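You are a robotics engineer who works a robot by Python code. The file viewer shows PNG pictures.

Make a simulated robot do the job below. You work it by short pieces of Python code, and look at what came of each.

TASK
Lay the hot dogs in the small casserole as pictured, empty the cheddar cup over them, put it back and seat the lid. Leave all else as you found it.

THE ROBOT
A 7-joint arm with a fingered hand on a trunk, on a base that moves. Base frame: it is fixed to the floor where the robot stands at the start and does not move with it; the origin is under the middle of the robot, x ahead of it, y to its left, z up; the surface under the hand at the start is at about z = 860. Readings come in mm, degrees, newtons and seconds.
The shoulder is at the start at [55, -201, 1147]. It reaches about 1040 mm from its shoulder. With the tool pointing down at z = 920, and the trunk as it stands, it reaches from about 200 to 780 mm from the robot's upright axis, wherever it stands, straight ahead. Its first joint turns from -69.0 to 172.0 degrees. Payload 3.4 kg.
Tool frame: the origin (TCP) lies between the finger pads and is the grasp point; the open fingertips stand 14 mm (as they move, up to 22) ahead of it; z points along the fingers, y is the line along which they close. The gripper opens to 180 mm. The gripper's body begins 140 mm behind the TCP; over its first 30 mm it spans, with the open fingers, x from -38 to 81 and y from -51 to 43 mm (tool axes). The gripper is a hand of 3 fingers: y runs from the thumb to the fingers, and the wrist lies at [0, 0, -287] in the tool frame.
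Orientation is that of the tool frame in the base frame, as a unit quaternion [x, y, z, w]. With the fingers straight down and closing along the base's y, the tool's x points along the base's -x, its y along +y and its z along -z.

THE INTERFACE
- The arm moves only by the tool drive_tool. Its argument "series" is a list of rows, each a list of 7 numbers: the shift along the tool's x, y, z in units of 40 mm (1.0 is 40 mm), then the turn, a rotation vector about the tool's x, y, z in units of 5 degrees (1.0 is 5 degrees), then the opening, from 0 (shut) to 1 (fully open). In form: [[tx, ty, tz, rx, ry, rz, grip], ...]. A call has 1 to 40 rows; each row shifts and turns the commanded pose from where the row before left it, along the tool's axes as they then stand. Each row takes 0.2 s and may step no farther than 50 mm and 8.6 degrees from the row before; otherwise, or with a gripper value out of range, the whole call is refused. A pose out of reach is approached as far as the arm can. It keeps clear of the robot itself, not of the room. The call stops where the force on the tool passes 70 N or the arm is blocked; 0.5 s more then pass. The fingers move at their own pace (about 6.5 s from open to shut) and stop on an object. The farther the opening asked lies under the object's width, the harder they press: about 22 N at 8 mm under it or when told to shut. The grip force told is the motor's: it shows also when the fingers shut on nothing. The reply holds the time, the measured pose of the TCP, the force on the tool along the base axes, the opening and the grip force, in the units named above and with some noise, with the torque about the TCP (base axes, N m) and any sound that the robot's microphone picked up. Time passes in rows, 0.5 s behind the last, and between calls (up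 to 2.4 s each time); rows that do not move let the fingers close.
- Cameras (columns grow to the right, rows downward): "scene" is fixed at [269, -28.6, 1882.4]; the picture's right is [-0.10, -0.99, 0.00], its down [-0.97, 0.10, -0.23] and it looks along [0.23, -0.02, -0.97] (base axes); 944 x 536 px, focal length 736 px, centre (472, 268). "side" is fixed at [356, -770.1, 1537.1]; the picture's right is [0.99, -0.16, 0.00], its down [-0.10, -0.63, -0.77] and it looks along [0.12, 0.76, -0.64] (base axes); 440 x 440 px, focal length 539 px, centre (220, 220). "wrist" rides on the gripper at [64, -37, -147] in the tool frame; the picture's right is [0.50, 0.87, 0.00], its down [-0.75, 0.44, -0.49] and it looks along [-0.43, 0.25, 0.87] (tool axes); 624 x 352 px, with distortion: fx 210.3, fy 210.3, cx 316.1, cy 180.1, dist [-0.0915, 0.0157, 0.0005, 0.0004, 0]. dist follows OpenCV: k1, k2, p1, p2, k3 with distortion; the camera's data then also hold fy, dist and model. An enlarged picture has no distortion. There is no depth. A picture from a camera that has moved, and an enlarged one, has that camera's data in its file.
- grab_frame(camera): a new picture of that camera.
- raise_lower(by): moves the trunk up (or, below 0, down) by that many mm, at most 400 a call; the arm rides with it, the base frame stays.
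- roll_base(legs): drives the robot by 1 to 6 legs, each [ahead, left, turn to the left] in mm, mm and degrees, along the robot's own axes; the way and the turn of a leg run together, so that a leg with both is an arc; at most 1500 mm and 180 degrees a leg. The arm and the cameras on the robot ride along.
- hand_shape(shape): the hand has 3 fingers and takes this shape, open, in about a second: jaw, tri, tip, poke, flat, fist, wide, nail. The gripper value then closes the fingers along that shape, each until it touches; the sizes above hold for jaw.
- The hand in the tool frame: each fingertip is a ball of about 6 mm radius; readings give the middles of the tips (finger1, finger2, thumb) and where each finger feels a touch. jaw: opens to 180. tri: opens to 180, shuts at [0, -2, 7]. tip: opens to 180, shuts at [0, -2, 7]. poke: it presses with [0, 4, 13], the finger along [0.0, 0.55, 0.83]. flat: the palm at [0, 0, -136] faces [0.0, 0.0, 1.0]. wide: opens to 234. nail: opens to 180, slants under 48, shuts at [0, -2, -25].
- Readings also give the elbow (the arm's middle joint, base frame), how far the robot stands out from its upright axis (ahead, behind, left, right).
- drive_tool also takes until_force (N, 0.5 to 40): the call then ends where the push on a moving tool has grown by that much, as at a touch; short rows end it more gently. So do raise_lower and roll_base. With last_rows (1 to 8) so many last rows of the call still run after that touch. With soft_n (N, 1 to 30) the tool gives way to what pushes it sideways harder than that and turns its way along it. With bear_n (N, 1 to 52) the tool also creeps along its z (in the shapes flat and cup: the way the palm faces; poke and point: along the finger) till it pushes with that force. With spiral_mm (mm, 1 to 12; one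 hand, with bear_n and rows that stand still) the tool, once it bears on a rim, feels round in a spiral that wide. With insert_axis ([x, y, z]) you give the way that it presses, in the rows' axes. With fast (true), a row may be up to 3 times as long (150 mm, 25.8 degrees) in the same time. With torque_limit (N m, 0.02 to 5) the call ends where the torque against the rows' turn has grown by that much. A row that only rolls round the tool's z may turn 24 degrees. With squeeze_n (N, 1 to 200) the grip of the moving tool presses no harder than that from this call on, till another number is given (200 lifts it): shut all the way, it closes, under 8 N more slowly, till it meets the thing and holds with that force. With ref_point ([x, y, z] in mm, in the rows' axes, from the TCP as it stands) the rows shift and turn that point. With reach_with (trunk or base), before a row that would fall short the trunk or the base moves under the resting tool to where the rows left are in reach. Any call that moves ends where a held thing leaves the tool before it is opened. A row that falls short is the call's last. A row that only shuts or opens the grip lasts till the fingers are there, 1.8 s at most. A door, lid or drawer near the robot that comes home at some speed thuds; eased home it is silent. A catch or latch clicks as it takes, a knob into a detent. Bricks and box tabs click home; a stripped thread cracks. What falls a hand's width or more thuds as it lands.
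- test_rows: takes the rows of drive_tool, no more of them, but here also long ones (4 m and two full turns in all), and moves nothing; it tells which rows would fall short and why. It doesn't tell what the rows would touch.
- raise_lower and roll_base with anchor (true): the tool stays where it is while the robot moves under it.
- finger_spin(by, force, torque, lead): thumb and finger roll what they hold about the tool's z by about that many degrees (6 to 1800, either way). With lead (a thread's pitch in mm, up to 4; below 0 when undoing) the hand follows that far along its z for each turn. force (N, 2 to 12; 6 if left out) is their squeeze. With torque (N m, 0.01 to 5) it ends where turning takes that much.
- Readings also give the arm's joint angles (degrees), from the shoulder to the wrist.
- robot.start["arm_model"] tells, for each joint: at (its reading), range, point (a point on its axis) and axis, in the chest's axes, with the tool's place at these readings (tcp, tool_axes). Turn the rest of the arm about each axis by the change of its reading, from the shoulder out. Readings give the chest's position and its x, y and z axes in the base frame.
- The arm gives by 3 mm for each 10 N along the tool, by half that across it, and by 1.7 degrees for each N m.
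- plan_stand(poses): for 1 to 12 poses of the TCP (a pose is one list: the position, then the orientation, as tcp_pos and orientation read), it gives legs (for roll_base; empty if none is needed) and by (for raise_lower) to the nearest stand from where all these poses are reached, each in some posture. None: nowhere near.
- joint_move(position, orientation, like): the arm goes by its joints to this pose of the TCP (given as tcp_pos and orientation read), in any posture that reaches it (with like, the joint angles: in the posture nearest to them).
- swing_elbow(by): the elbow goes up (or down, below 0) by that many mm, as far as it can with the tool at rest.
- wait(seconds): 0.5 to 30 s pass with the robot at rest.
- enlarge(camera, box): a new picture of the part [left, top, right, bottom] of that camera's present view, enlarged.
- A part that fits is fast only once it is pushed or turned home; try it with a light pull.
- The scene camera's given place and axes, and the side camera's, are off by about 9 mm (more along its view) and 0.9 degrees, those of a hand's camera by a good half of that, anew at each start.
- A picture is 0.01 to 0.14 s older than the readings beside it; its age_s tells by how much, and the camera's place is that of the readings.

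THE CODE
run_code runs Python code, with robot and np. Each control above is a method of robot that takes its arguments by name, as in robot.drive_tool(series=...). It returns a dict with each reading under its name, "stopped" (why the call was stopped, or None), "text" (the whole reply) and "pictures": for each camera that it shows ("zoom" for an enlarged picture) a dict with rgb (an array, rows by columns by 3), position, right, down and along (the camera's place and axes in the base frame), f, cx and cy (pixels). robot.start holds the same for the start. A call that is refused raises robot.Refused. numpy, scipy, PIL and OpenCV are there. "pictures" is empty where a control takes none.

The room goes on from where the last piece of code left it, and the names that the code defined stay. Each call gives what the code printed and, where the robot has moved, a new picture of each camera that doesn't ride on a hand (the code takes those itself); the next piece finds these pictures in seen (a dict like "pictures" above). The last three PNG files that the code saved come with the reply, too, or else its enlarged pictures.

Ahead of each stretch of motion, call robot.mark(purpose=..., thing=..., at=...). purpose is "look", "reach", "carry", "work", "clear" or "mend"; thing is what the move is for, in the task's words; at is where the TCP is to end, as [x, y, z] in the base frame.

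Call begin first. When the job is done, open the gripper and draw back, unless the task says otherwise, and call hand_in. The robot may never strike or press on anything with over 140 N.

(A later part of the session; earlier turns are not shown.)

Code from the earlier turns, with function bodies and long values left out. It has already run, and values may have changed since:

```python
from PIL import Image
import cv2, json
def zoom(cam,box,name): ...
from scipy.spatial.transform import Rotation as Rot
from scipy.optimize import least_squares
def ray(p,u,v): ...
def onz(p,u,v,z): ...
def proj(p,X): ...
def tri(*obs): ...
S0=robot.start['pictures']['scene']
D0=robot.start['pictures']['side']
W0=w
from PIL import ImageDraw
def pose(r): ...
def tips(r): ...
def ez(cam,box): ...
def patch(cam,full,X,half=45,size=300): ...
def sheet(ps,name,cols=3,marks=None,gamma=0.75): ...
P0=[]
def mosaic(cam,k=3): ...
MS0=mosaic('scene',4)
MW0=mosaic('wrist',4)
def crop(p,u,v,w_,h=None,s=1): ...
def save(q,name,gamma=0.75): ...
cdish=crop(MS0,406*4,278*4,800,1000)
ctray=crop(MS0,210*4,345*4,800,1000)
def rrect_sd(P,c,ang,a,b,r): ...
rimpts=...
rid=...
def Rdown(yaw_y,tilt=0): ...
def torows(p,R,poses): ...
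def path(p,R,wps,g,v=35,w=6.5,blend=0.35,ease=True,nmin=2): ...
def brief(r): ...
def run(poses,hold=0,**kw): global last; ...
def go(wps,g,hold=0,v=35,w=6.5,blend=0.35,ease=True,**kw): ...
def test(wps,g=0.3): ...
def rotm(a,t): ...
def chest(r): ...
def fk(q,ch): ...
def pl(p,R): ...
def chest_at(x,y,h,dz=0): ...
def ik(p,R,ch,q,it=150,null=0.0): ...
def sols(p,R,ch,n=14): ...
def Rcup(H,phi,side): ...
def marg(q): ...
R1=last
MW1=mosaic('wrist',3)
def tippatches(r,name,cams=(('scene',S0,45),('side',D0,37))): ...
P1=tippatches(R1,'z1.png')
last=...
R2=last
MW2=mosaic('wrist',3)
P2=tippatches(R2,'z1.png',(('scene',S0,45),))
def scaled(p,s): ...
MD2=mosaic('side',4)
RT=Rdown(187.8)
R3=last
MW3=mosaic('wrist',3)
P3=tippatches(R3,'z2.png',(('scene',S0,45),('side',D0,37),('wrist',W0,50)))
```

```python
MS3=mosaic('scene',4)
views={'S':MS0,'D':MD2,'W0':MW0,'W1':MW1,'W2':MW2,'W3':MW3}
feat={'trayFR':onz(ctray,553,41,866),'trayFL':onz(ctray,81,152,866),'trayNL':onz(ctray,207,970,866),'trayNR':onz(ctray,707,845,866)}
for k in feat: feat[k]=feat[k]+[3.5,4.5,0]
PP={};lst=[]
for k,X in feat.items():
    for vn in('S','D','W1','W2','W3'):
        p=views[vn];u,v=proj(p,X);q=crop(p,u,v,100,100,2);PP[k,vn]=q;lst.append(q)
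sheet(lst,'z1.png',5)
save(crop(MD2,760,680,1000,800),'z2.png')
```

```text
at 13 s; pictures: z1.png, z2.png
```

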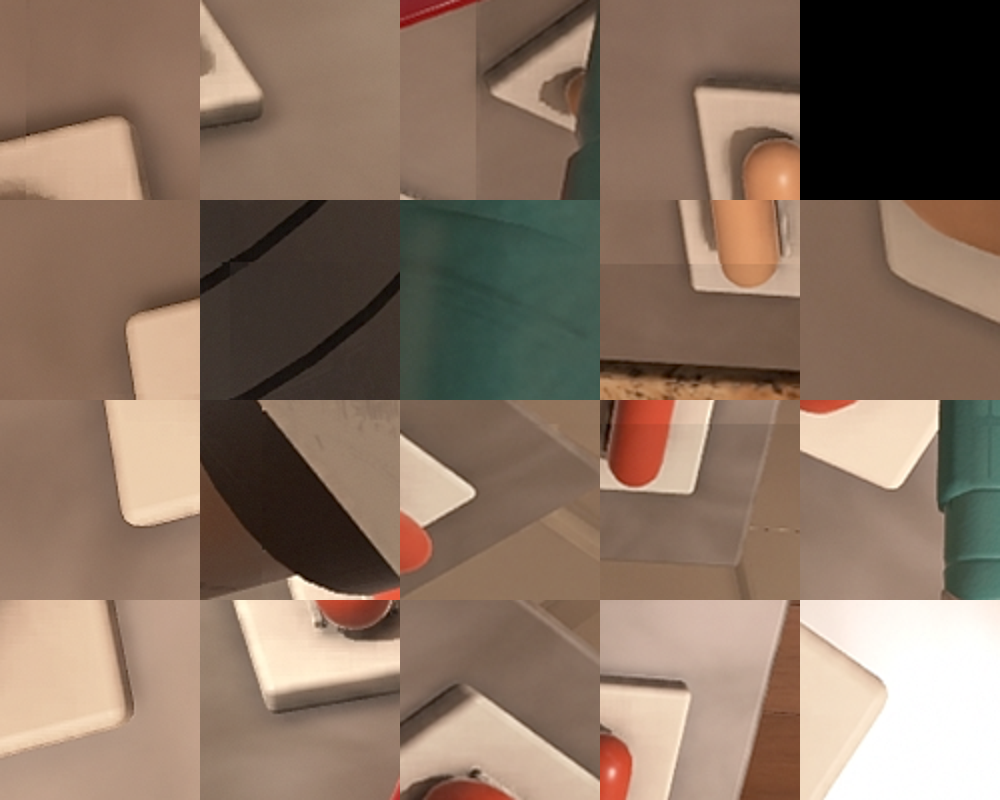

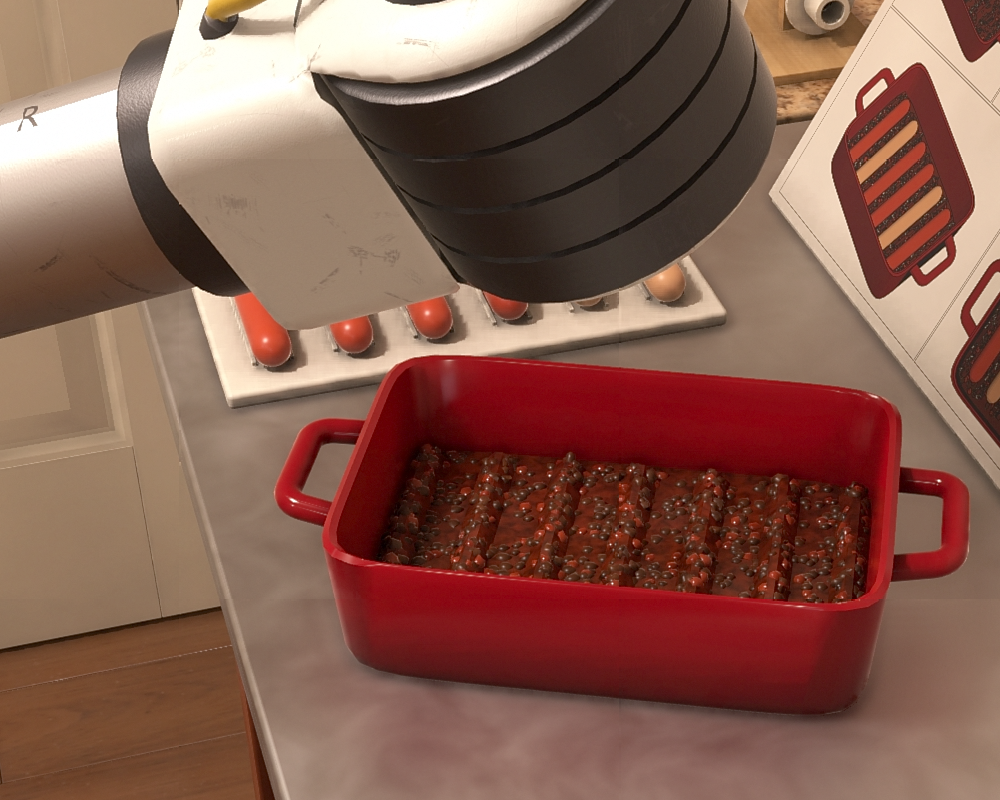

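```python
for i,q in enumerate(P0): q['cam']=('scene','side','wrist')[i//3]
CAL={c:np.zeros(6) for c in('scene','side','wrist')}
def cal(p,C=None,cam=None):
    x=(C or CAL)[cam or p['cam']];B=np.stack([p['right'],p['down'],p['along']],1)
    B2=B@Rot.from_rotvec(np.radians(x[3:])).as_matrix();q=dict(p)
    q['position']=p['position']+B@x[:3];q['right'],q['down'],q['along']=B2.T;return q
OBS=[];PTS={};FIX=[]
man={('trayFR','S'):(125,118),('trayFR','D'):(59,98),('trayFR','W1'):(93,91),('trayFR','W2'):(96,89),
('trayFL','S'):(128,119),('trayFL','W2'):(94,89),('trayFL','W3'):(92,73),
('trayNL','S'):(125,121),('trayNL','W1'):(74,94),('trayNL','W2'):(91,93),('trayNL','W3'):(93,88),
('trayNR','S'):(122,113),('trayNR','D'):(68,95),('trayNR','W1'):(73,99),('trayNR','W2'):(86,90),('trayNR','W3'):(84,88)}
for (k,vn),(u,v) in man.items(): OBS.append((k,PP[k,vn],u,v,3.));PTS[k]=feat[k]
for r_,P,d in[(robot.start,P0,{0:(190,165),1:(178,158),3:(122,145),4:(122,143),5:(132,155),6:(135,147),7:(138,147),8:(137,138)}),
 (R1,P1,{0:(190,170),1:(182,160),3:(118,147),4:(123,150),5:(125,158)}),(R2,P2,{0:(178,168),1:(163,165),2:(170,152)}),
 (R3,P3,{2:(170,152),3:(125,150),5:(137,148),6:(150,135),7:(147,142),8:(735-600,130)})]:
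    for i,(u,v) in d.items(): FIX.append((tips(r_)[i%3],P[i],u,v,9.))
def rect(p,X,e1,e2,half,res):
    g=np.arange(-half,half+1)*res;A,B=np.meshgrid(g,g);uv=proj(p,X+A[...,None]*e1+B[...,None]*e2).astype('float32')
    if 'blur' not in p: p['blur']=cv2.GaussianBlur(p['rgb'],(0,0),0.7)
    im=cv2.remap(p['blur'],uv[...,0]-.5,uv[...,1]-.5,cv2.INTER_LINEAR)[...,0].astype('float32')
    im=np.log(im+15);return cv2.GaussianBlur(im,(0,0),1.2)-cv2.GaussianBlur(im,(0,0),8)
for p in views.values(): p['blur']=cv2.GaussianBlur(p['rgb'],(0,0),0.7)
def automatch(tag,Xs,e1,e2,ref,others,half=30,srch=40,res=0.6,thr=0.65):
    n=0
    for i,X in enumerate(Xs):
        pr=cal(views[ref]);t=rect(pr,X,e1,e2,half,res)
        if t.std()<0.04: continue
        got=[]
        for vn in others:
            p=cal(views[vn]);im=rect(p,X,e1,e2,half+srch,res);c=cv2.matchTemplate(im,t,cv2.TM_CCOEFF_NORMED);_,m,_,(a,b)=cv2.minMaxLoc(c)
            c2=c.copy();c2[max(0,b-5):b+6,max(0,a-5):a+6]=-1
            if m>thr and c2.max()<m-0.15 and 0<a<2*srch and 0<b<2*srch:
                da=0.5*(c[b,a-1]-c[b,a+1])/(c[b,a-1]-2*m+c[b,a+1]);db=0.5*(c[b-1,a]-c[b+1,a])/(c[b-1,a]-2*m+c[b+1,a])
                got.append((vn,proj(p,X+(a+da-srch)*res*e1+(b+db-srch)*res*e2)))
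        if got:
            k=f'{tag}{i}';PTS[k]=np.array(X,float);OBS.append((k,views[ref],*proj(pr,X),1.5));n+=1
            for vn,uv in got: OBS.append((k,views[vn],*uv,1.5))
            print(k,[g[0] for g in got],end='; ')
    print()
A=np.array([654,404,860.]);B=np.array([721,-14,860.]);e1=(B-A)/np.linalg.norm(B-A);C_=np.array([773,408,1107.])-A;e2=C_-e1*(C_@e1);e2/=np.linalg.norm(e2)
automatch('card',[A+a*e1+b*e2 for a in(60,170,240,300,385) for b in(45,85,125,190)],e1,e2,'S',['D','W0','W1','W2'])
ex,ey=np.eye(3)[:2]
du=np.array([np.cos(-.3),np.sin(-.3),0]);dv=np.array([-du[1],du[0],0])
automatch('chili',[np.array([495,37,885.])+a*du+b*dv for a in(-93,-56,-19,19,56,93) for b in(-45,0,45)],ex,ey,'S',['D','W1','W2'],half=20,srch=25,thr=0.5)
automatch('gran',[np.array([x,y,860.]) for x in(470,520,640,760) for y in(500,530)],ex,ey,'S',['W2','W3','W1'],half=25,srch=60,thr=0.5)
def BA():
    names=list(PTS);idx={k:i for i,k in enumerate(names)};cams=list(CAL)
    def f(x):
        C={c:x[6*i:6*i+6] for i,c in enumerate(cams)};X=x[18:].reshape(-1,3);r=[];cache={}
        for k,p,u,v,s in OBS:
            if id(p) not in cache: cache[id(p)]=cal(p,C)
            r.append((proj(cache[id(p)],X[idx[k]])-[u,v])/s)
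        for Y,p,u,v,s in FIX: r.append((proj(cal(p,C),Y)-[u,v])/s)
        for c in cams: r.append(C[c]/(np.array([6,6,10,.6,.6,.6])*(0.55 if c=='wrist' else 1)))
        return np.concatenate(r)
    s=least_squares(f,np.r_[np.concatenate([CAL[c] for c in cams]),np.concatenate([PTS[k] for k in names])],loss='soft_l1',x_scale='jac',max_nfev=40)
    sd=np.sqrt(np.diag(np.linalg.pinv(s.jac.T@s.jac)))
    for i,c in enumerate(cams): CAL[c]=s.x[6*i:6*i+6];print(c,CAL[c],sd[6*i:6*i+6])
    for k in names: PTS[k]=s.x[18:].reshape(-1,3)[idx[k]]
    print('rms',np.sqrt((s.fun**2).mean()));return s
s=BA()
for k in PTS: print(k,PTS[k].round(1),[round(float(np.linalg.norm(s.fun[2*i:2*i+2])),1) for i,o in enumerate(OBS) if o[0]==k])
```

```text
card2 ['D']; card3 ['D', 'W2']; card5 ['D', 'W1']; card7 ['D', 'W2']; card8 ['D', 'W1']; card9 ['D', 'W1']; card10 ['D', 'W1', 'W2']; card11 ['D']; card14 ['D', 'W1', 'W2']; card15 ['D']; card16 ['D', 'W2']; card17 ['D', 'W0', 'W2']; 
chili0 ['W2']; chili1 ['W2']; chili2 ['W2']; chili3 ['W2']; chili4 ['D', 'W1', 'W2']; chili5 ['D', 'W1', 'W2']; chili6 ['W2']; chili7 ['D', 'W1', 'W2']; chili8 ['W2']; chili9 ['W2']; chili10 ['D', 'W1', 'W2']; chili11 ['D', 'W1', 'W2']; chili12 ['W2']; chili13 ['D', 'W1', 'W2']; chili14 ['D', 'W1', 'W2']; chili15 ['W2']; chili16 ['D', 'W1', 'W2']; chili17 ['D', 'W1', 'W2']; 
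gran0 ['W2', 'W3']; gran1 ['W2', 'W3']; gran2 ['W3']; gran3 ['W2', 'W3']; gran5 ['W2']; 
scene [ 1.142 -5.447  7.419 -0.24  -0.397 -0.155] [2.93  3.244 1.87  0.197 0.179 0.091]
side [ 0.418  1.529  2.658  0.051  0.373 -0.161] [2.252 2.485 2.455 0.159 0.134 0.143]
wrist [ 1.969  3.507 -0.773 -0.037  0.34  -0.502] [0.751 0.77  1.2   0.088 0.074 0.103]
rms 0.38982428311041384
trayFR [593.2 264.8 867.6] [0.4, 0.5, 1.3, 0.6]
trayFL [568.8 431.6 868.7] [0.5, 0.7, 0.8]
trayNL [284.1 390.5 865.9] [0.4, 0.5, 0.2, 1.2]
trayNR [309.4 223.3 865.5] [0.1, 0.5, 0.5, 1.1, 0.4]
card2 [717.7 358.4 969.8] [0.1, 0.2]
card3 [ 748.3  364.8 1023.3] [0.0, 0.0, 0.0]
card5 [716.1 246.1 938. ] [0.1, 0.4, 0.7]
card7 [ 765.9  255.5 1023.1] [0.3, 0.4, 0.5]
card8 [709.2 174.4 904.4] [0.1, 0.4, 0.5]
card9 [727.3 177.5 937.5] [0.2, 0.2, 0.5]
card10 [746.3 180.9 969.3] [0.3, 0.1, 0.8, 0.7]
card11 [ 776.5  186.1 1023.9] [0.0, 0.0]
card14 [755.7 121.8 969.5] [0.3, 0.2, 0.9, 0.7]
card15 [ 786.3  126.9 1023.2] [0.2, 0.3]
card16 [732.1  32.7 904.3] [0.1, 0.3, 0.3]
card17 [750.4  35.5 937. ] [0.2, 0.5, 1.7, 1.1]
chili0 [396.3  26.8 876.3] [0.0, 0.0]
chili1 [409.6  70.2 874.8] [0.0, 0.0]
chili2 [422.9 113.5 874.5] [0.0, 0.0]
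chili3 [431.9  16.1 874.8] [0.1, 0.1]
chili4 [445.2  59.3 875.1] [0.1, 0.2, 0.2, 0.2]
chili5 [458.4 102.5 875.2] [0.1, 0.4, 0.4, 0.1]
chili6 [467.6   5.2 874.4] [0.2, 0.2]
chili7 [480.5  48.3 876. ] [0.3, 0.2, 0.2, 0.3]
chili8 [494.2  91.9 873.5] [0.0, 0.0]
chili9 [504.1  -5.9 874.2] [0.1, 0.1]
chili10 [516.8  37.2 876.1] [0.2, 0.3, 0.3, 0.2]
chili11 [530.3  80.4 875.1] [0.1, 0.2, 0.1, 0.3]
chili12 [539.7 -16.7 874. ] [0.2, 0.3]
chili13 [552.5  26.4 875.5] [0.2, 0.1, 0.2, 0.1]
chili14 [565.7  69.5 875.5] [0.2, 0.1, 0.2, 0.3]
chili15 [575.5 -27.5 872.7] [0.1, 0.1]
chili16 [587.9  15.6 875.6] [0.2, 0.1, 0.4, 0.1]
chili17 [601.2  58.7 875.4] [0.3, 0.3, 0.3, 0.2]
gran0 [470.2 503.7 860.7] [0.1, 0.8, 0.4]
gran1 [470.2 533.6 860.7] [0.1, 0.8, 0.4]
gran2 [520.3 504.  860.1] [0.3, 0.3]
gran3 [519.9 533.8 860.6] [0.2, 0.7, 0.5]
gran5 [639.8 534.7 859.4] [0.0, 0.1]
at 13 s; pictures: none, as the robot has not moved
```

```python
cD=crop(MD2,760,680,1000,800);w2=scaled(MW2,0.5);w3=scaled(MW3,0.5);w1=scaled(MW1,0.5)
rimobs=[(cal(cdish),uv) for uv in rimpts]+[(cal(cD),uv) for uv in[(412,357),(440,355),(600,367),(750,378),(850,387),(884,397),(900,412),(897,500),(890,580),(324,535),(355,455),(385,380)]]
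def f(x):
    P=np.array([onz(p,*uv,x[6]) for p,uv in rimobs]);return rrect_sd(P,x[:2],x[2],x[3],x[4],x[5])
s=least_squares(f,[490,35,-0.3,125,85,20,935]);DISH=s.x;print(DISH,np.degrees(DISH[2]),s.fun.round(1))
dc=np.r_[DISH[:2],0];du=np.array([np.cos(DISH[2]),np.sin(DISH[2]),0]);dv=np.array([-du[1],du[0],0])
def indish(X): X=np.asarray(X)-dc;return np.array([X@du,X@dv,X[...,2]]).round(1)
for a,b in rid: print('ridge',indish(onz(cal(cdish),*a,879)),indish(onz(cal(cdish),*b,879)))
print('inner rim',indish(onz(cal(cdish),500,128,DISH[6])),indish(onz(cal(cdish),300,848,DISH[6])),indish(onz(cal(cD),884,500,DISH[6])),indish(onz(cal(cD),600,585,DISH[6])))
print('bed edges',indish(onz(cal(cdish),500,192,876)),indish(onz(cal(cdish),200,440,873)),indish(onz(cal(cD),600,462,873)))
dends=[((164,203),(495,124)),((156,335),(492,255)),((179,464),(518,381)),((217,592),(559,507)),((242,725),(587,639)),((264,863),(612,773))]
w3e={2:((360,37),(325,245)),3:((462,77),),4:((548,129),(470,304)),5:((621,179),(531,334))}
for i in(2,3,4,5):
    print(i,tri((cal(ctray),*dends[i][1]),(cal(w3),*w3e[i][0]),(cal(cD),*{2:(509,300),3:(432,319),4:(353,333),5:(272,346)}[i])))
DOG=[]
for a,b in dends:
    A=onz(cal(ctray),*a,876.5);B=onz(cal(ctray),*b,876.5);DOG.append((A+B)/2);print((A+B)/2,np.linalg.norm(A-B),np.degrees(np.arctan2(*(B-A)[1::-1])))
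print('dia',61/ctray['f']*((DOG[5]-cal(ctray)['position'])@ctray['along']))
# finger joints: intersect rays with the side face of each finger (about 7 mm off its plane)
p,R=pose(R3)
def joint(pic,u,v,az,off,r_=R3):
    p,R=pose(r_);o,d=ray(cal(pic),u,v);o=R.inv().apply(o-p);d=R.inv().apply(d)
    e=np.array([np.cos(np.radians(az)),np.sin(np.radians(az)),0]);n=np.array([-e[1],e[0],0]);n*=np.sign(o@n)
    X=o+d*(off-o@n)/(d@n);return round(X@e,1),round(X[2],1)
print('f1 knuckle',joint(w3,763,287,31,9),'dip',joint(w3,676,253,31,7),'thumb knuckle',joint(w3,360,281,-90,10),'dip',joint(w3,489,275,-90,0))
print('open: f1 knuckle',joint(w2,831,274,30,9,R2),'dip',joint(w2,785,206,30,7,R2),'thumb knuckle',joint(w2,295,270,-90,10,R2),'dip',joint(w2,372,220,-90,0,R2))
print('dog in tool',R.inv().apply(DOG[5]-p))
```

```text
[494.734  37.955  -0.296 129.011  87.232  25.032 930.214] -16.986997769540995 [-0.   0.9  0.1  0.1 -0.2 -0.4 -1.  -0.3  0.2  0.7  1.3 -0.3  0.7  1.6
  1.   0.   0.6  1.   0.1 -0.3 -0.4 -0.7 -1.  -0.4  0.1  0.1 -0.4  0.3
  1.2  0.2 -0.2  0.4  0.4 -0.7 -1.2 -1.5 -1.9]
ridge [113.8  65.9 879. ] [113.3 -69.1 879. ]
ridge [ 76.5  74.8 879. ] [ 76.4 -71.4 879. ]
ridge [ 40.1  74.3 879. ] [ 39.7 -71.7 879. ]
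ridge [  1.3  74.2 879. ] [  2.9 -72.  879. ]
ridge [-36.4  74.9 879. ] [-35.1 -71.  879. ]
ridge [-75.3  74.4 879. ] [-71.8 -71.2 879. ]
ridge [-110.1   74.1  879. ] [-105.4  -70.6  879. ]
inner rim [124.6  -4.1 930.2] [-125.4    8.2  930.2] [123.4  -3.6 930.2] [  1.5 -83.7 930.2]
bed edges [119.1  -1.9 876. ] [ 10.5  82.7 873. ] [-22.2  85.  873. ]
2 (array([470. , 278. , 880.3]), [1.3, 1.3, 0.1])
3 (array([425. , 263.2, 881.6]), [0.5, 0.8, 0.5])
4 (array([379.9, 255.1, 881.7]), [0.8, 0.7, 0.1])
5 (array([334.7, 248.9, 881.5]), [0.3, 0.0, 0.3])
[554.144 341.237 876.5  ] 117.16159911190243 -81.71982887186756
[507.329 343.803 876.5  ] 117.65982214532532 -81.87576990019929
[461.815 336.031 876.5  ] 117.67563230500794 -81.6175496571433
[416.85  323.329 876.5  ] 117.66667035579995 -81.53821550115639
[371.351 315.273 876.5  ] 117.5312453032198 -81.6266120984125
[325.713 308.392 876.5  ] 117.52911773728641 -81.24550265400637
dia 20.23422019707357
f1 knuckle (np.float64(64.0), np.float64(-74.0)) dip (np.float64(53.8), np.float64(-23.4)) thumb knuckle (np.float64(63.8), np.float64(-76.6)) dip (np.float64(40.7), np.float64(-19.3))
open: f1 knuckle (np.float64(75.3), np.float64(-79.3)) dip (np.float64(92.5), np.float64(-28.7)) thumb knuckle (np.float64(75.2), np.float64(-81.9)) dip (np.float64(89.5), np.float64(-22.5))
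dog in tool [-0.042 -2.404 47.896]
at 13 s; pictures: none, as the robot has not moved
```

```python
MD3=mosaic('side',4)
def rays(p,uv):
    uv=np.asarray(uv,float);d=p['along']+np.outer((uv[:,0]-p['cx'])/p['f'],p['right'])+np.outer((uv[:,1]-p['cy'])/p['f'],p['down'])
    return p['position'],d/np.linalg.norm(d,axis=1)[:,None]
def capsule_outline(p,A,B,r):
    pts=[]
    for X in(A,B):
        d=X-p['position'];d/=np.linalg.norm(d);a=np.cross(d,[0.3,1,0.1]);a/=np.linalg.norm(a);b=np.cross(d,a);t=np.linspace(0,2*np.pi,40)
        pts.append(proj(p,X+r*(np.outer(np.cos(t),a)+np.outer(np.sin(t),b))))
    return cv2.convexHull(np.concatenate(pts).astype('float32'))[:,0]
def overlay(q,polys,col=(0,255,255)):
    im=Image.fromarray(q['rgb']);d=ImageDraw.Draw(im)
    for P in polys: d.line([tuple(x) for x in np.r_[P,P[:1]]],fill=col)
    o=dict(q);o['rgb']=np.array(im);return o
hd=np.array([np.cos(np.radians(-81.6)),np.sin(np.radians(-81.6)),0])
lst=[]
for zc_ in(876.5,880.5):
    A=onz(cal(ctray),*dends[5][0],zc_);B=onz(cal(ctray),*dends[5][1],zc_)
    for p,wd in((MD3,200),(MW3,500),(MW1,200)):
        p=cal(p);q=crop(p,*proj(p,(A+B)/2),wd,wd,400/wd);lst.append(overlay(q,[capsule_outline(q,A,B,10.3)]))
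sheet(lst,'z1.png',3)
print(onz(cal(ctray),*dends[5][1],881.5))
```

```text
[334.363 248.908 881.5  ]
at 13 s; pictures: z1.png
```

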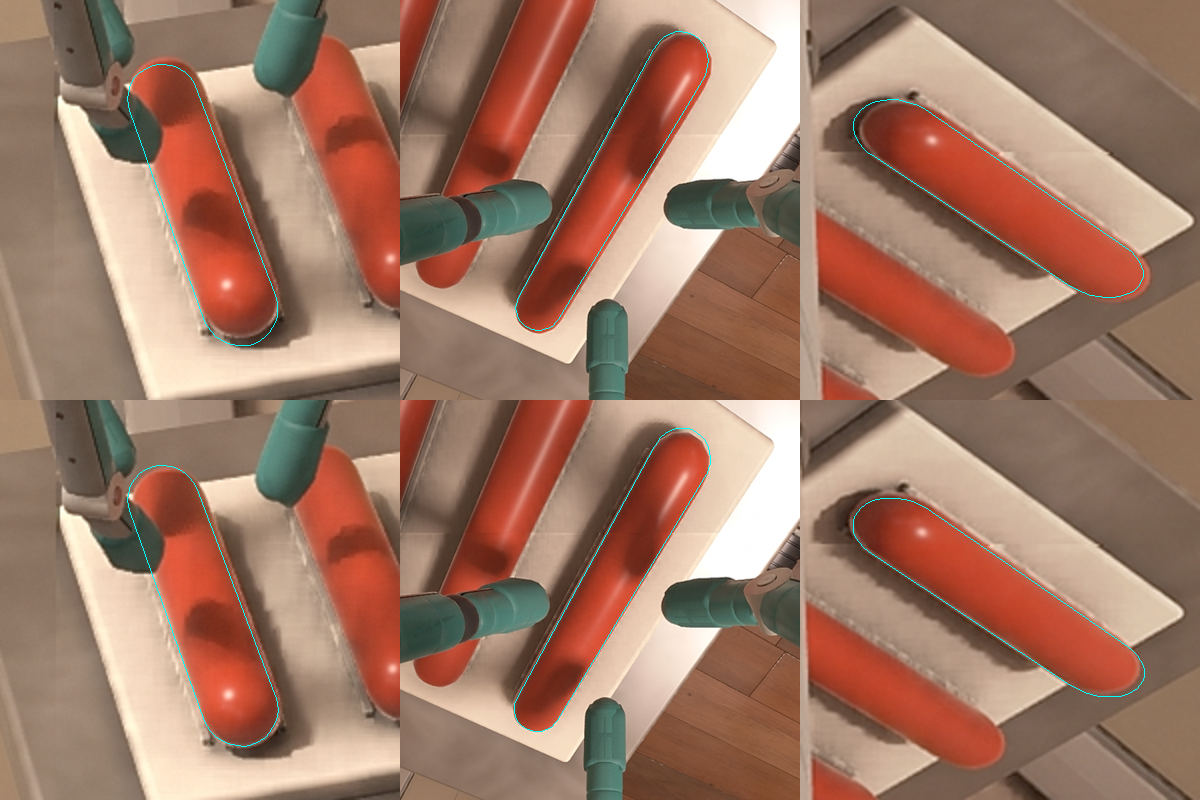

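```python
DOG=[(onz(cal(ctray),*a,879.5)+onz(cal(ctray),*b,879.5))/2 for a,b in dends]
RT=Rdown(188.4);yT=RT.apply([0,1,0])
def gp(i,z=885.): 
    X=DOG[i]+5.3*yT;X[2]=z;return X
def L(X): return [round(float(x),1) for x in X]
robot.mark(purpose='reach',thing='red hot dog',at=L(gp(5)))
go([(gp(5,905),RT),(gp(5),RT)],42/180,v=8,until_force=4)
if not last['stopped']:
    last=robot.drive_tool(series=[[0,0,0,0,0,0,0]]*3,squeeze_n=7);brief(last)
def wz(name,box=(200,90,440,225)):
    z=ez('wrist',box);z['cam']='wrist';save(z,name);return z
def fz(cam,X,name,half=45,gamma=0.7):
    full=S0 if cam=='scene' else D0
    q=patch(cam,full,X,half,size=full['rgb'].shape[0]);q['cam']=cam;q=scaled(q,1.5);save(q,name,gamma);return q
a=wz('z1.png');b=fz('side',pose(last)[0],'z2.png',37)
```

```text
{'stopped': None, 'clock': 14.8, 'tcp_pos': [320.9, 306.6, 885.4], 'orientation': [0.755, -0.656, -0.001, 0.0], 'contact_force': [-0.4, 0.3, 0.0], 'wrist_torque': [0.01, 0.0, -0.02], 'width': 40.4, 'gripper_force': 0.0, 'shape': 'jaw', 'fingertips': [[23.6, 13.8, 7.7], [-24.2, 12.9, 8.4], [-0.1, -26.5, 7.5]], 'joint angles': [107.3, 0.2, -95.9, 98.9, -80.5, 82.8, 99.4], 'elbow': [458.1, -21.6, 1215.7], "joints allow a turn about the tool's z of": [130.0, -270.0], 'robot x, y, heading': [-4.0, 74.0, 9.9], 'chest position': [39.0, 79.9, 1149.1]}
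{'stopped': None, 'clock': 18.6, 'tcp_pos': [319.6, 307.3, 885.7], 'orientation': [0.758, -0.653, 0.0, 0.0], 'contact_force': [-2.7, -0.7, 1.5], 'mean force': [-1.53, 0.51, 0.65], 'wrist_torque': [-0.02, 0.0, 0.04], 'width': 21.1, 'gripper_force': 7.5, 'shape': 'jaw', 'fingertips': [[9.7, 6.4, 5.3], [-2.1, 7.1, 6.7], [0.2, -21.2, 6.6]], 'touch': [[8.9, 2.5, 5.2], [-2.4, 3.9, 8.0], [0.6, -16.5, 6.1]], 'joint angles': [107.3, 0.2, -95.9, 99.1, -80.6, 82.8, 99.2], 'elbow': [458.1, -21.6, 1215.7], "joints allow a turn about the tool's z of": [130.0, -270.0], 'robot x, y, heading': [-3.9, 74.0, 9.9], 'chest position': [38.5, 79.9, 1149.1]}
at 19 s; pictures: scene, side, z1.png, z2.png
```

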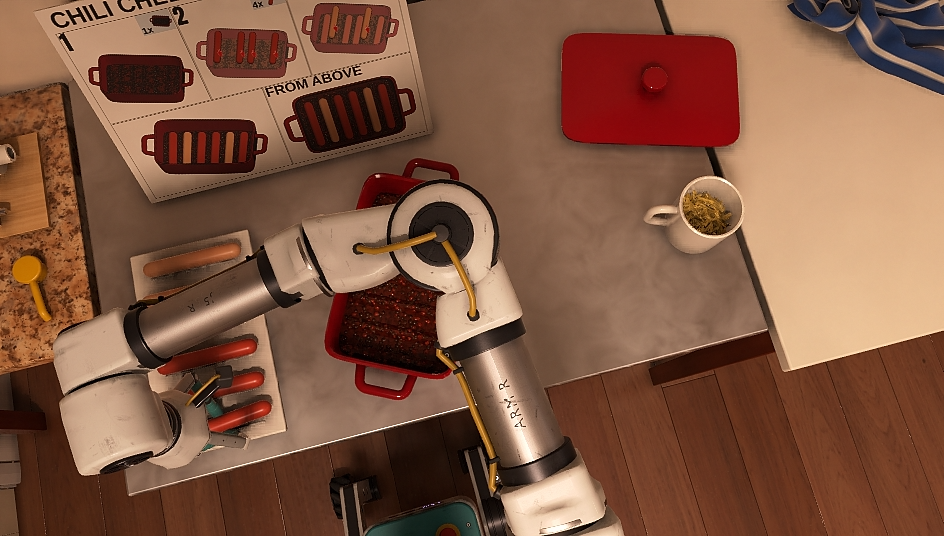

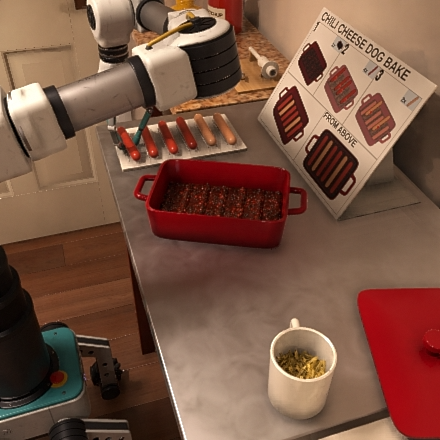

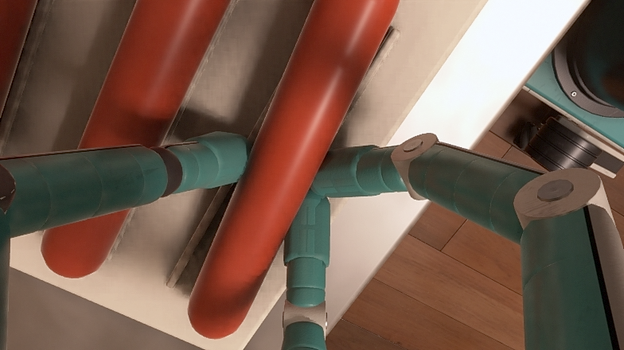

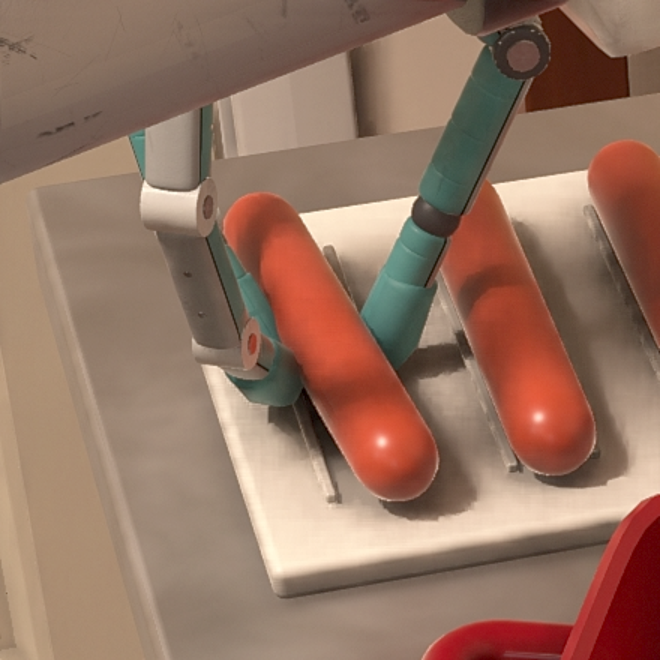

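```python
def dogscore(rgb,pale=False):
    r,g,b=[rgb[...,i].astype('float32')+4 for i in range(3)]
    return cv2.GaussianBlur(np.clip(np.log(r/b) if pale else np.log(r/g),0.3,1.0),(0,0),1.0)
def fitdog(pics,A,B,pale=False,rad=9.9,Ln=117.5,rngs=(6,4,2.5,1.5)):
    A=np.array(A,float);B=np.array(B,float);c=(A+B)/2;d=(B-A)/np.linalg.norm(B-A)
    x=np.r_[c,np.arctan2(d[1],d[0]),np.arcsin(d[2])]
    def AB(x):
        d=np.array([np.cos(x[3])*np.cos(x[4]),np.sin(x[3])*np.cos(x[4]),np.sin(x[4])]);return x[:3]-d*Ln/2,x[:3]+d*Ln/2
    ps=[cal(p) for p in pics];sc=[dogscore(p['rgb'],pale) for p in ps]
    for rg in rngs:
        A,B=AB(x);O=[];D=[]
        for p,s in zip(ps,sc):
            H=capsule_outline(p,A,B,rad);H=np.r_[H,H[:1]];l=np.r_[0,np.cumsum(np.linalg.norm(np.diff(H,axis=0),axis=1))];t=np.linspace(0,l[-1],120,endpoint=False)
            Q=np.stack([np.interp(t,l,H[:,0]),np.interp(t,l,H[:,1])],1);T=np.roll(Q,-1,0)-np.roll(Q,1,0);N=np.stack([T[:,1],-T[:,0]],1);N/=np.linalg.norm(N,axis=1)[:,None];N*=np.sign(((Q-Q.mean(0))*N).sum(1))[:,None]
            k=p['f']/((x[:3]-p['position'])@p['along']);tt=np.linspace(-rg*k,rg*k,41);G=(Q[:,None]+N[:,None]*tt[None,:,None]).astype('float32')
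            pr=cv2.remap(s,G[...,0]-.5,G[...,1]-.5,cv2.INTER_LINEAR,borderMode=cv2.BORDER_REPLICATE);g=-np.gradient(pr,axis=1);j=g.argmax(1)
            ok=(pr[:,:12].max(1)-pr[:,-12:].min(1)>0.25)&(j>1)&(j<39)&(Q>2).all(1)&(Q<np.array(s.shape[::-1])-2).all(1)
            o,dd=rays(p,G[np.arange(len(Q)),j][ok]);O+= [o]*len(dd);D+=list(dd)
        O=np.array(O);D=np.array(D)
        def f(x):
            A,B=AB(x);a=A-O;a-=D*(a*D).sum(1)[:,None];e=(B-A)-D*(D@(B-A))[:,None];t=np.clip(-(a*e).sum(1)/(e*e).sum(1),0,1)
            return np.linalg.norm(a+e*t[:,None],axis=1)-rad
        s_=least_squares(f,x,loss='cauchy',f_scale=0.5);x=s_.x
    A,B=AB(x);print('dog',x[:3],'yaw',round(np.degrees(x[3]),1),'pitch',round(np.degrees(x[4]),1),'n',len(O),'med',np.median(np.abs(s_.fun)).round(2))
    return A,B
def dogpics(X):
    a=ez('wrist',[170,70,470,270]);a['cam']='wrist'
    b=patch('side',D0,X,37,440);b['cam']='side'
    c=patch('scene',S0,X,67,536);c['cam']='scene'
    return [a,b,c]
def showdog(pics,A,B,name='z1.png'):
    im=Image.new('RGB',(sum(p['rgb'].shape[1] for p in pics),536));x=0
    for p in pics:
        q=overlay(p,[capsule_outline(cal(p),A,B,9.9)]);im.paste(Image.fromarray((255*(q['rgb']/255.)**.7).astype('uint8')),(x,0));x+=q['rgb'].shape[1]
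    im.save(name)
pics=dogpics(DOG[5]);h2=Rot.from_euler('z',8,degrees=True).apply(hd)
A,B=fitdog(pics,DOG[5]-h2*59+[0,0,3],DOG[5]+h2*59+[0,0,3]);showdog(pics,A,B)
p,R=pose(last);print(R.inv().apply(A-p),R.inv().apply(B-p))
```

```text
dog [327.658 298.924 885.95 ] yaw -75.3 pitch -0.3 n 268 med 0.3
[-48.932  -0.412  -0.527] [ 67.885 -13.047   0.027]
at 19 s; pictures: z1.png
```

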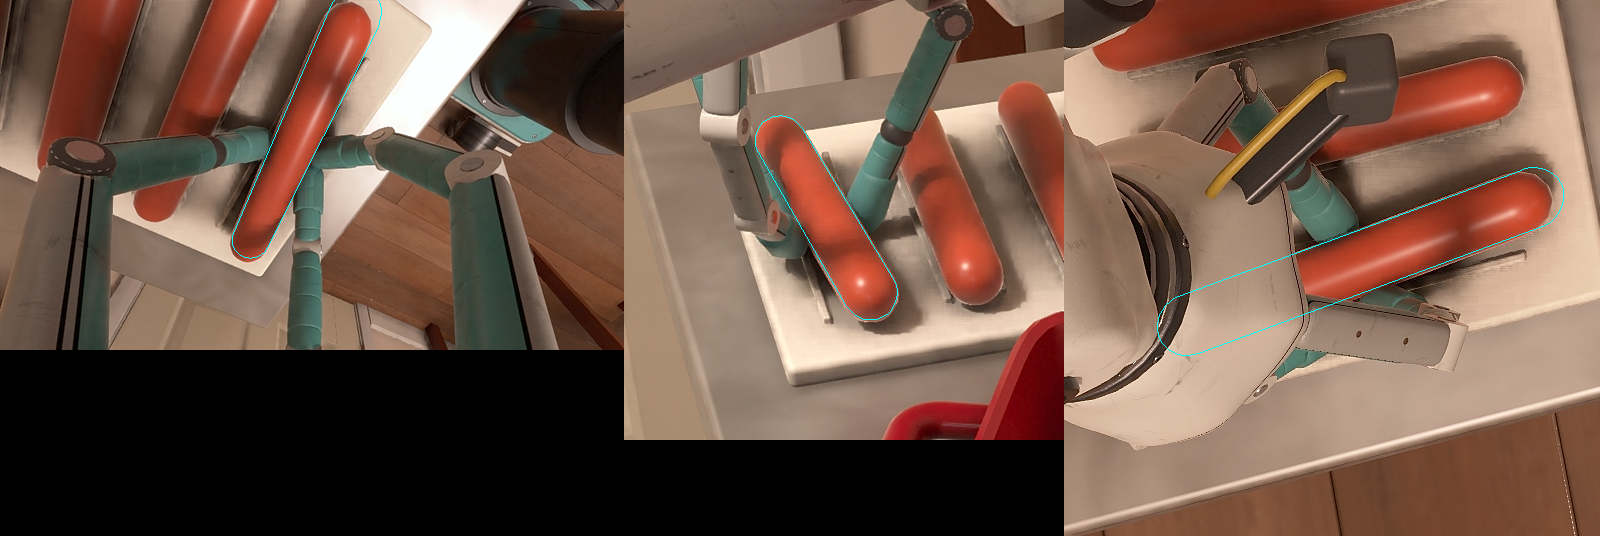

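```python
c_=[cal(p) for p in pics]
B0=tri((c_[0],350,25),(c_[1],871-624,293),(c_[2],1523-1064,202));A0=tri((c_[0],248,246),(c_[1],779-624,140));print(A0,B0)
A,B=fitdog(pics,A0[0],B0[0],rngs=(4,3,2,1.5));showdog(pics,A,B)
print(R.inv().apply(A-p),R.inv().apply(B-p))
```

```text
(array([311.4, 361.6, 884. ]), [0.7, 0.7]) (array([342.1, 245.8, 883.4]), [0.4, 0.8, 0.6])
dog [327.664 298.945 885.95 ] yaw -75.3 pitch -0.2 n 268 med 0.29
[-48.953  -0.43   -0.483] [ 67.867 -13.046  -0.016]
at 19 s; pictures: z1.png
```

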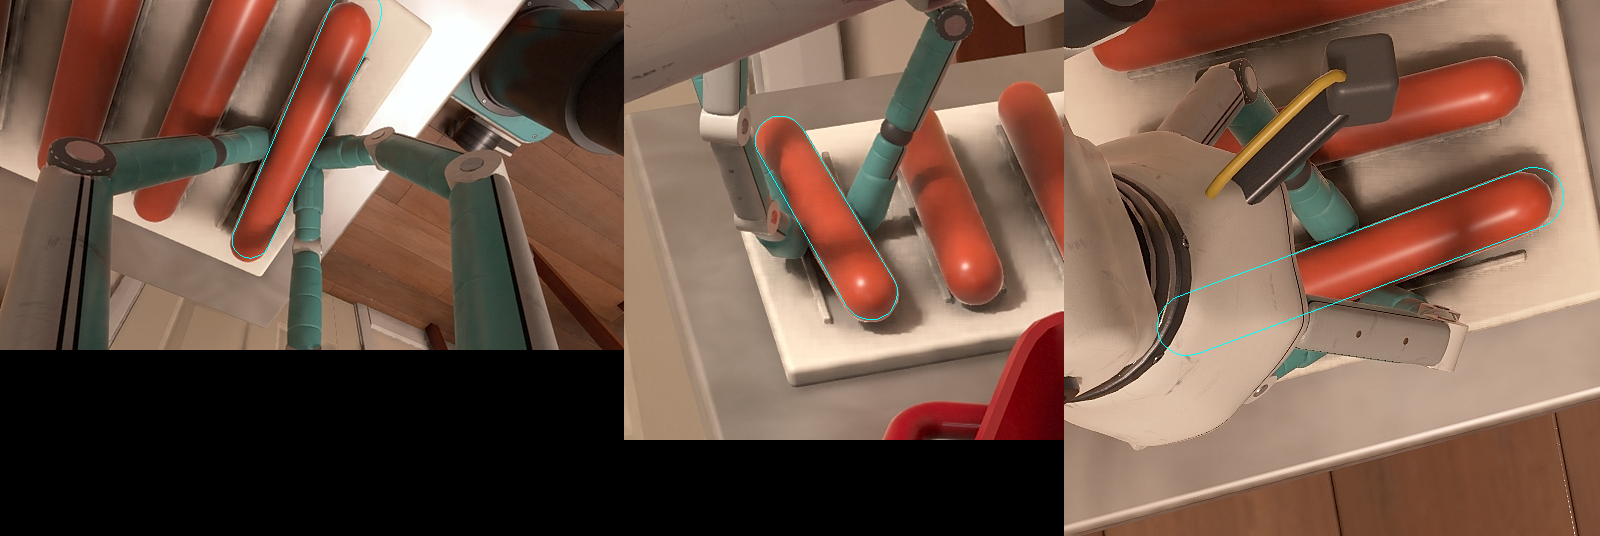

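```python
def inhand(A,B):
    p,R=pose(last);a,b=R.inv().apply(np.array(A)-p),R.inv().apply(np.array(B)-p);c=(a+b)/2;d=(b-a)/np.linalg.norm(b-a)
    print('in hand',c,'yaw',round(np.degrees(np.arctan2(d[1],d[0])),1),'pitch',round(np.degrees(np.arcsin(d[2])),1));return c,d
def slot(k,z,off=0): 
    X=dc+du*(1+(k-2.5)*37.5+off)+dv*0.7;X[2]=z;return X
def placepose(H,X,tilt=0):
    c,d=H;Rn=Rdown(180+np.degrees(DISH[2]),tilt);ax=np.cross(d,[1,0,0]);Rf=Rot.from_rotvec(ax/max(np.linalg.norm(ax),1e-9)*np.arccos(d[0]))
    R=Rn*Rf;return X-R.apply(c),R
H=inhand(A0[0],B0[0])
p,R=pose(last);tp,tR=placepose(H,slot(2,955))
robot.mark(purpose='carry',thing='red hot dog',at=L(placepose(H,slot(2,886))[0]))
go([(p+[8,-10,85],R,15),(tp+[0,0,22],tR),(tp,tR,12)],0,v=28,blend=0.48)
p,R=pose(last);pics=dogpics(p);A,B=p+R.apply(H[0]-58.7*H[1]),p+R.apply(H[0]+58.7*H[1]);showdog(pics,A,B)
```

```text
in hand [ 4.619 -6.538  2.   ] yaw -6.3 pitch 0.3
{'stopped': None, 'clock': 23.2, 'tcp_pos': [473.9, 50.0, 955.3], 'orientation': [-0.551, 0.834, -0.004, -0.003], 'contact_force': [0.0, -0.6, 0.1], 'wrist_torque': [0.01, 0.0, 0.04], 'width': 21.3, 'gripper_force': 7.0, 'shape': 'jaw', 'fingertips': [[9.6, 4.8, 4.5], [-2.5, 5.3, 7.0], [0.7, -23.2, 7.0]], 'touch': [[10.3, 0.3, 2.5], [-3.6, 2.1, 4.3], [0.3, -18.4, 5.9]], 'joint angles': [111.8, 42.6, -94.0, 109.1, -77.8, 93.1, 99.4], 'elbow': [417.9, -298.3, 1227.7], "joints allow a turn about the tool's z of": [70.0, -270.0], 'robot x, y, heading': [-4.0, 74.0, 9.9], 'chest position': [37.6, 76.3, 1149.4]}
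at 23 s; pictures: scene, side, z1.png
```

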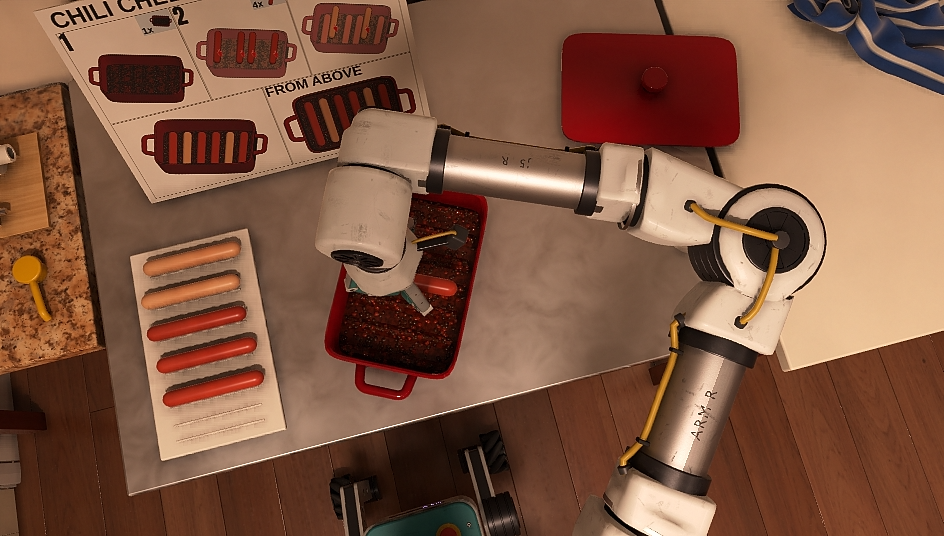

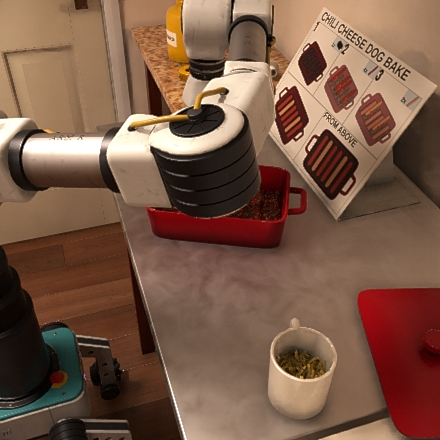

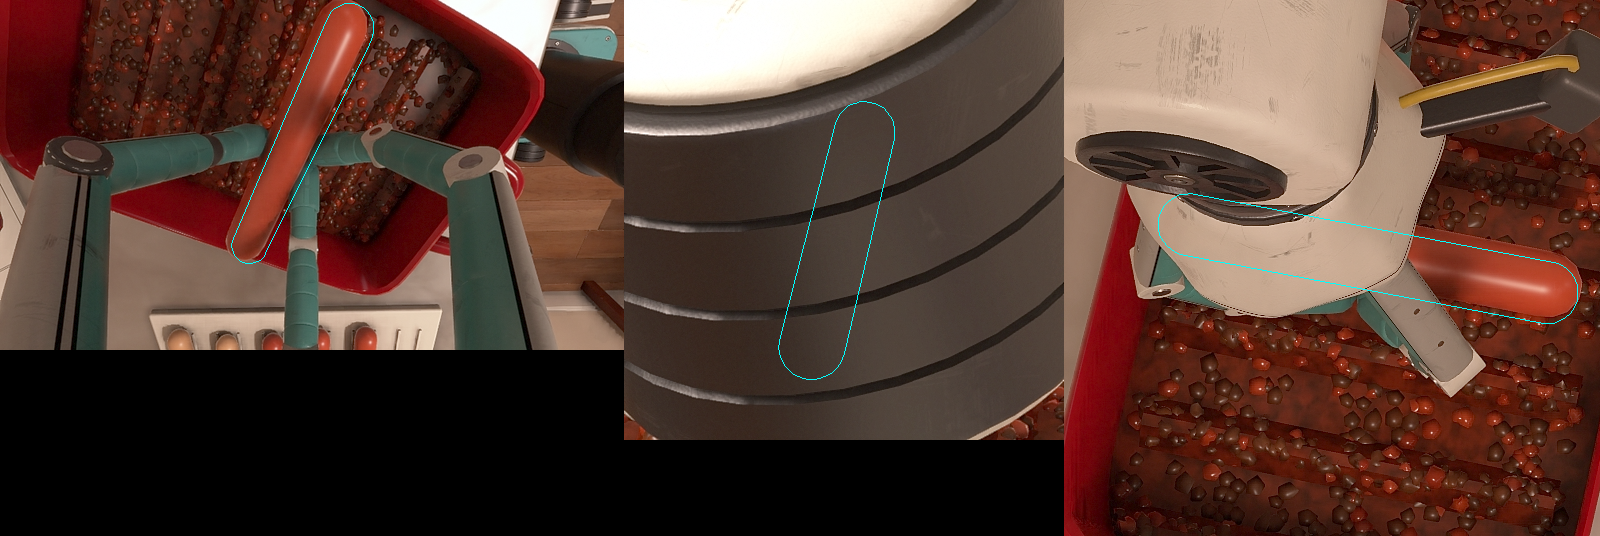

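```python
H=(H[0]+[0,-1.9,0],H[1])
go([placepose(H,slot(2,902))],0,v=16)
go([placepose(H,slot(2,885))],0,v=3,ease=False,until_force=2)
p,R=pose(last);print('dog',indish(p+R.apply(H[0])),'tips',[indish(t) for t in tips(last)])
pics=dogpics(p);A,B=p+R.apply(H[0]-58.7*H[1]),p+R.apply(H[0]+58.7*H[1]);showdog(pics,A,B)
```

```text
{'stopped': None, 'clock': 24.9, 'tcp_pos': [470.9, 52.6, 905.8], 'orientation': [-0.548, 0.837, 0.0, -0.001], 'contact_force': [0.4, -0.5, -0.6], 'wrist_torque': [-0.02, 0.03, -0.03], 'width': 21.3, 'gripper_force': 7.2, 'shape': 'jaw', 'fingertips': [[9.6, 4.8, 4.5], [-2.5, 5.3, 7.0], [0.7, -23.2, 7.0]], 'touch': [[10.4, 0.2, 3.0], [-3.4, 2.0, 3.8], [0.2, -19.9, 6.0]], 'joint angles': [108.5, 43.0, -97.3, 110.9, -81.8, 87.9, 100.9], 'elbow': [419.4, -300.9, 1204.1], "joints allow a turn about the tool's z of": [70.0, -270.0], 'robot x, y, heading': [-3.9, 74.0, 9.9], 'chest position': [38.0, 76.8, 1149.1]}
{'stopped': "stopped in row 5: the force on the tool changed by as much as was asked; the commanded pose now lies on the row's line, as far along as the tool got", 'clock': 26.5, 'tcp_pos': [471.8, 51.2, 897.9], 'orientation': [-0.548, 0.837, 0.0, -0.002], 'contact_force': [-0.1, -0.4, 0.7], 'wrist_torque': [-0.01, -0.06, -0.01], 'width': 21.3, 'gripper_force': 6.7, 'shape': 'jaw', 'fingertips': [[9.6, 4.8, 4.5], [-2.5, 5.3, 7.0], [0.7, -23.2, 7.0]], 'touch': [[10.2, -0.3, 2.7], [-3.8, 2.1, 4.4], [0.2, -20.2, 6.7]], 'joint angles': [107.7, 43.1, -97.6, 111.0, -82.7, 87.4, 100.8], 'elbow': [418.7, -296.3, 1199.7], "joints allow a turn about the tool's z of": [70.0, -270.0], 'robot x, y, heading': [-4.0, 74.0, 9.9], 'chest position': [37.8, 76.7, 1149.1], 'stopped in row 5': "the force on the tool changed by as much as was asked; the commanded pose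 now lies on the row's line, as far along as the tool got"}
dog [-18.    0.4 895.9] tips [array([-31.7,  -3. , 893.4]), array([-30.8,   9. , 890.9]), array([ -2.9,   2.6, 890.9])]
at 26 s; pictures: scene, side, z1.png
```

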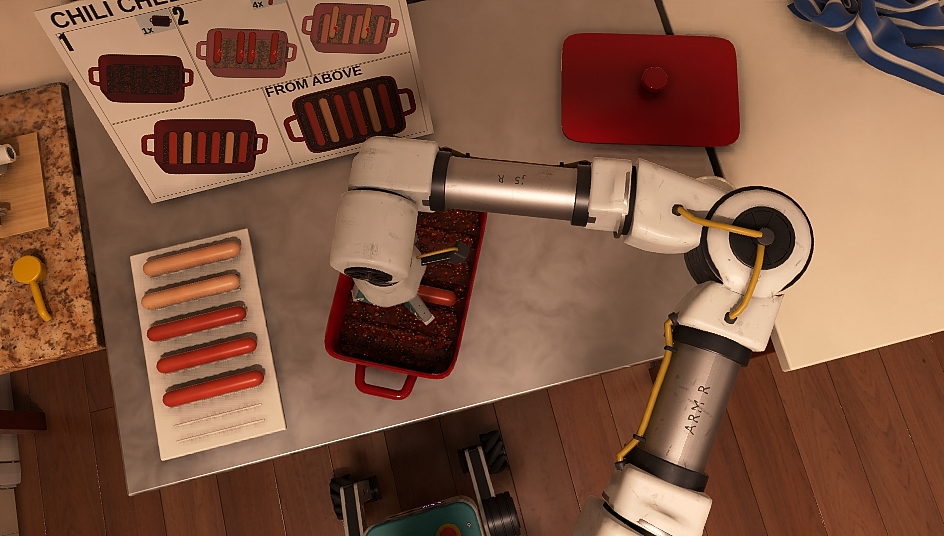

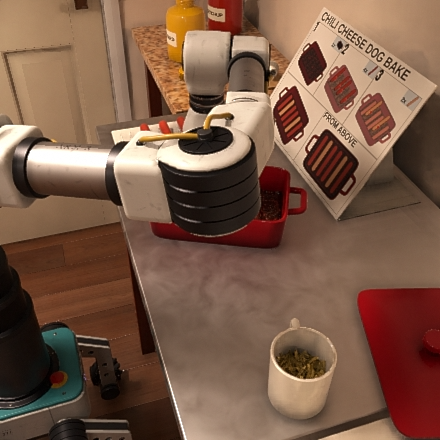

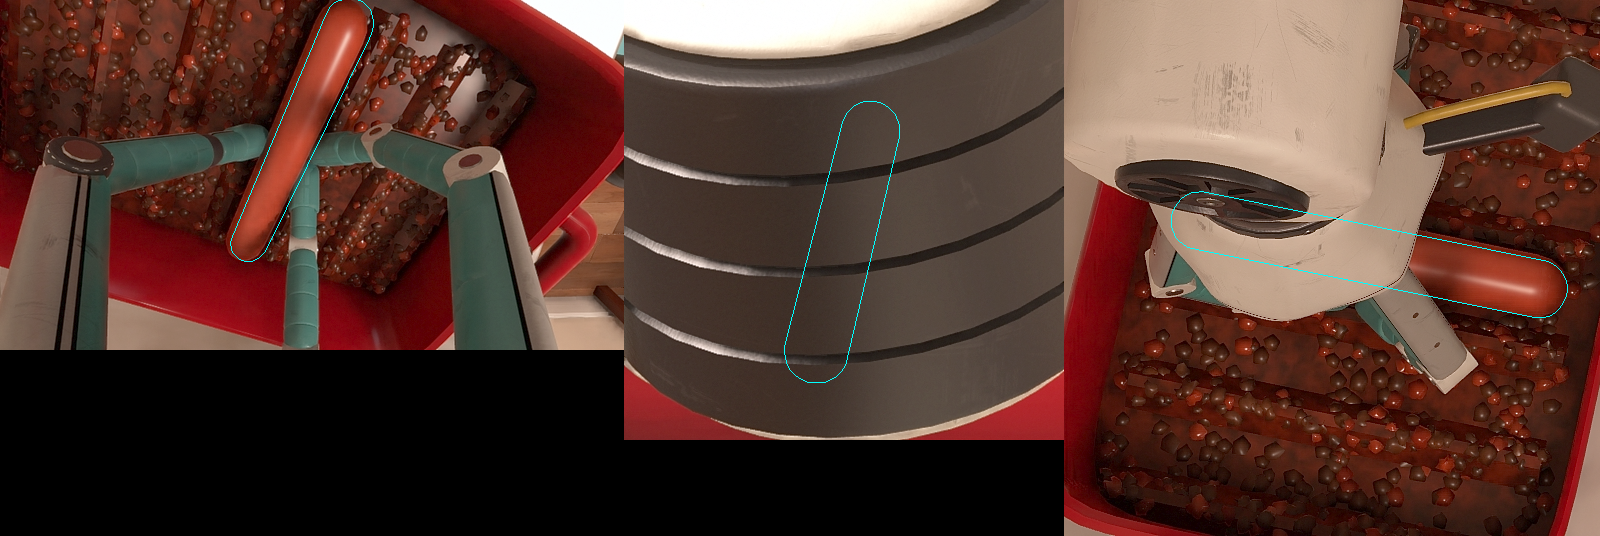

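```python
a=wz('z1.png',(265,120,375,200));
b=wz('z2.png',(180,40,400,164))
cR=crop(MD3,*proj(cal(MD3),slot(2.5,880)),560,300,2.5);save(cR,'z3.png',0.5)
```

```text
at 26 s; pictures: z1.png, z2.png, z3.png
```

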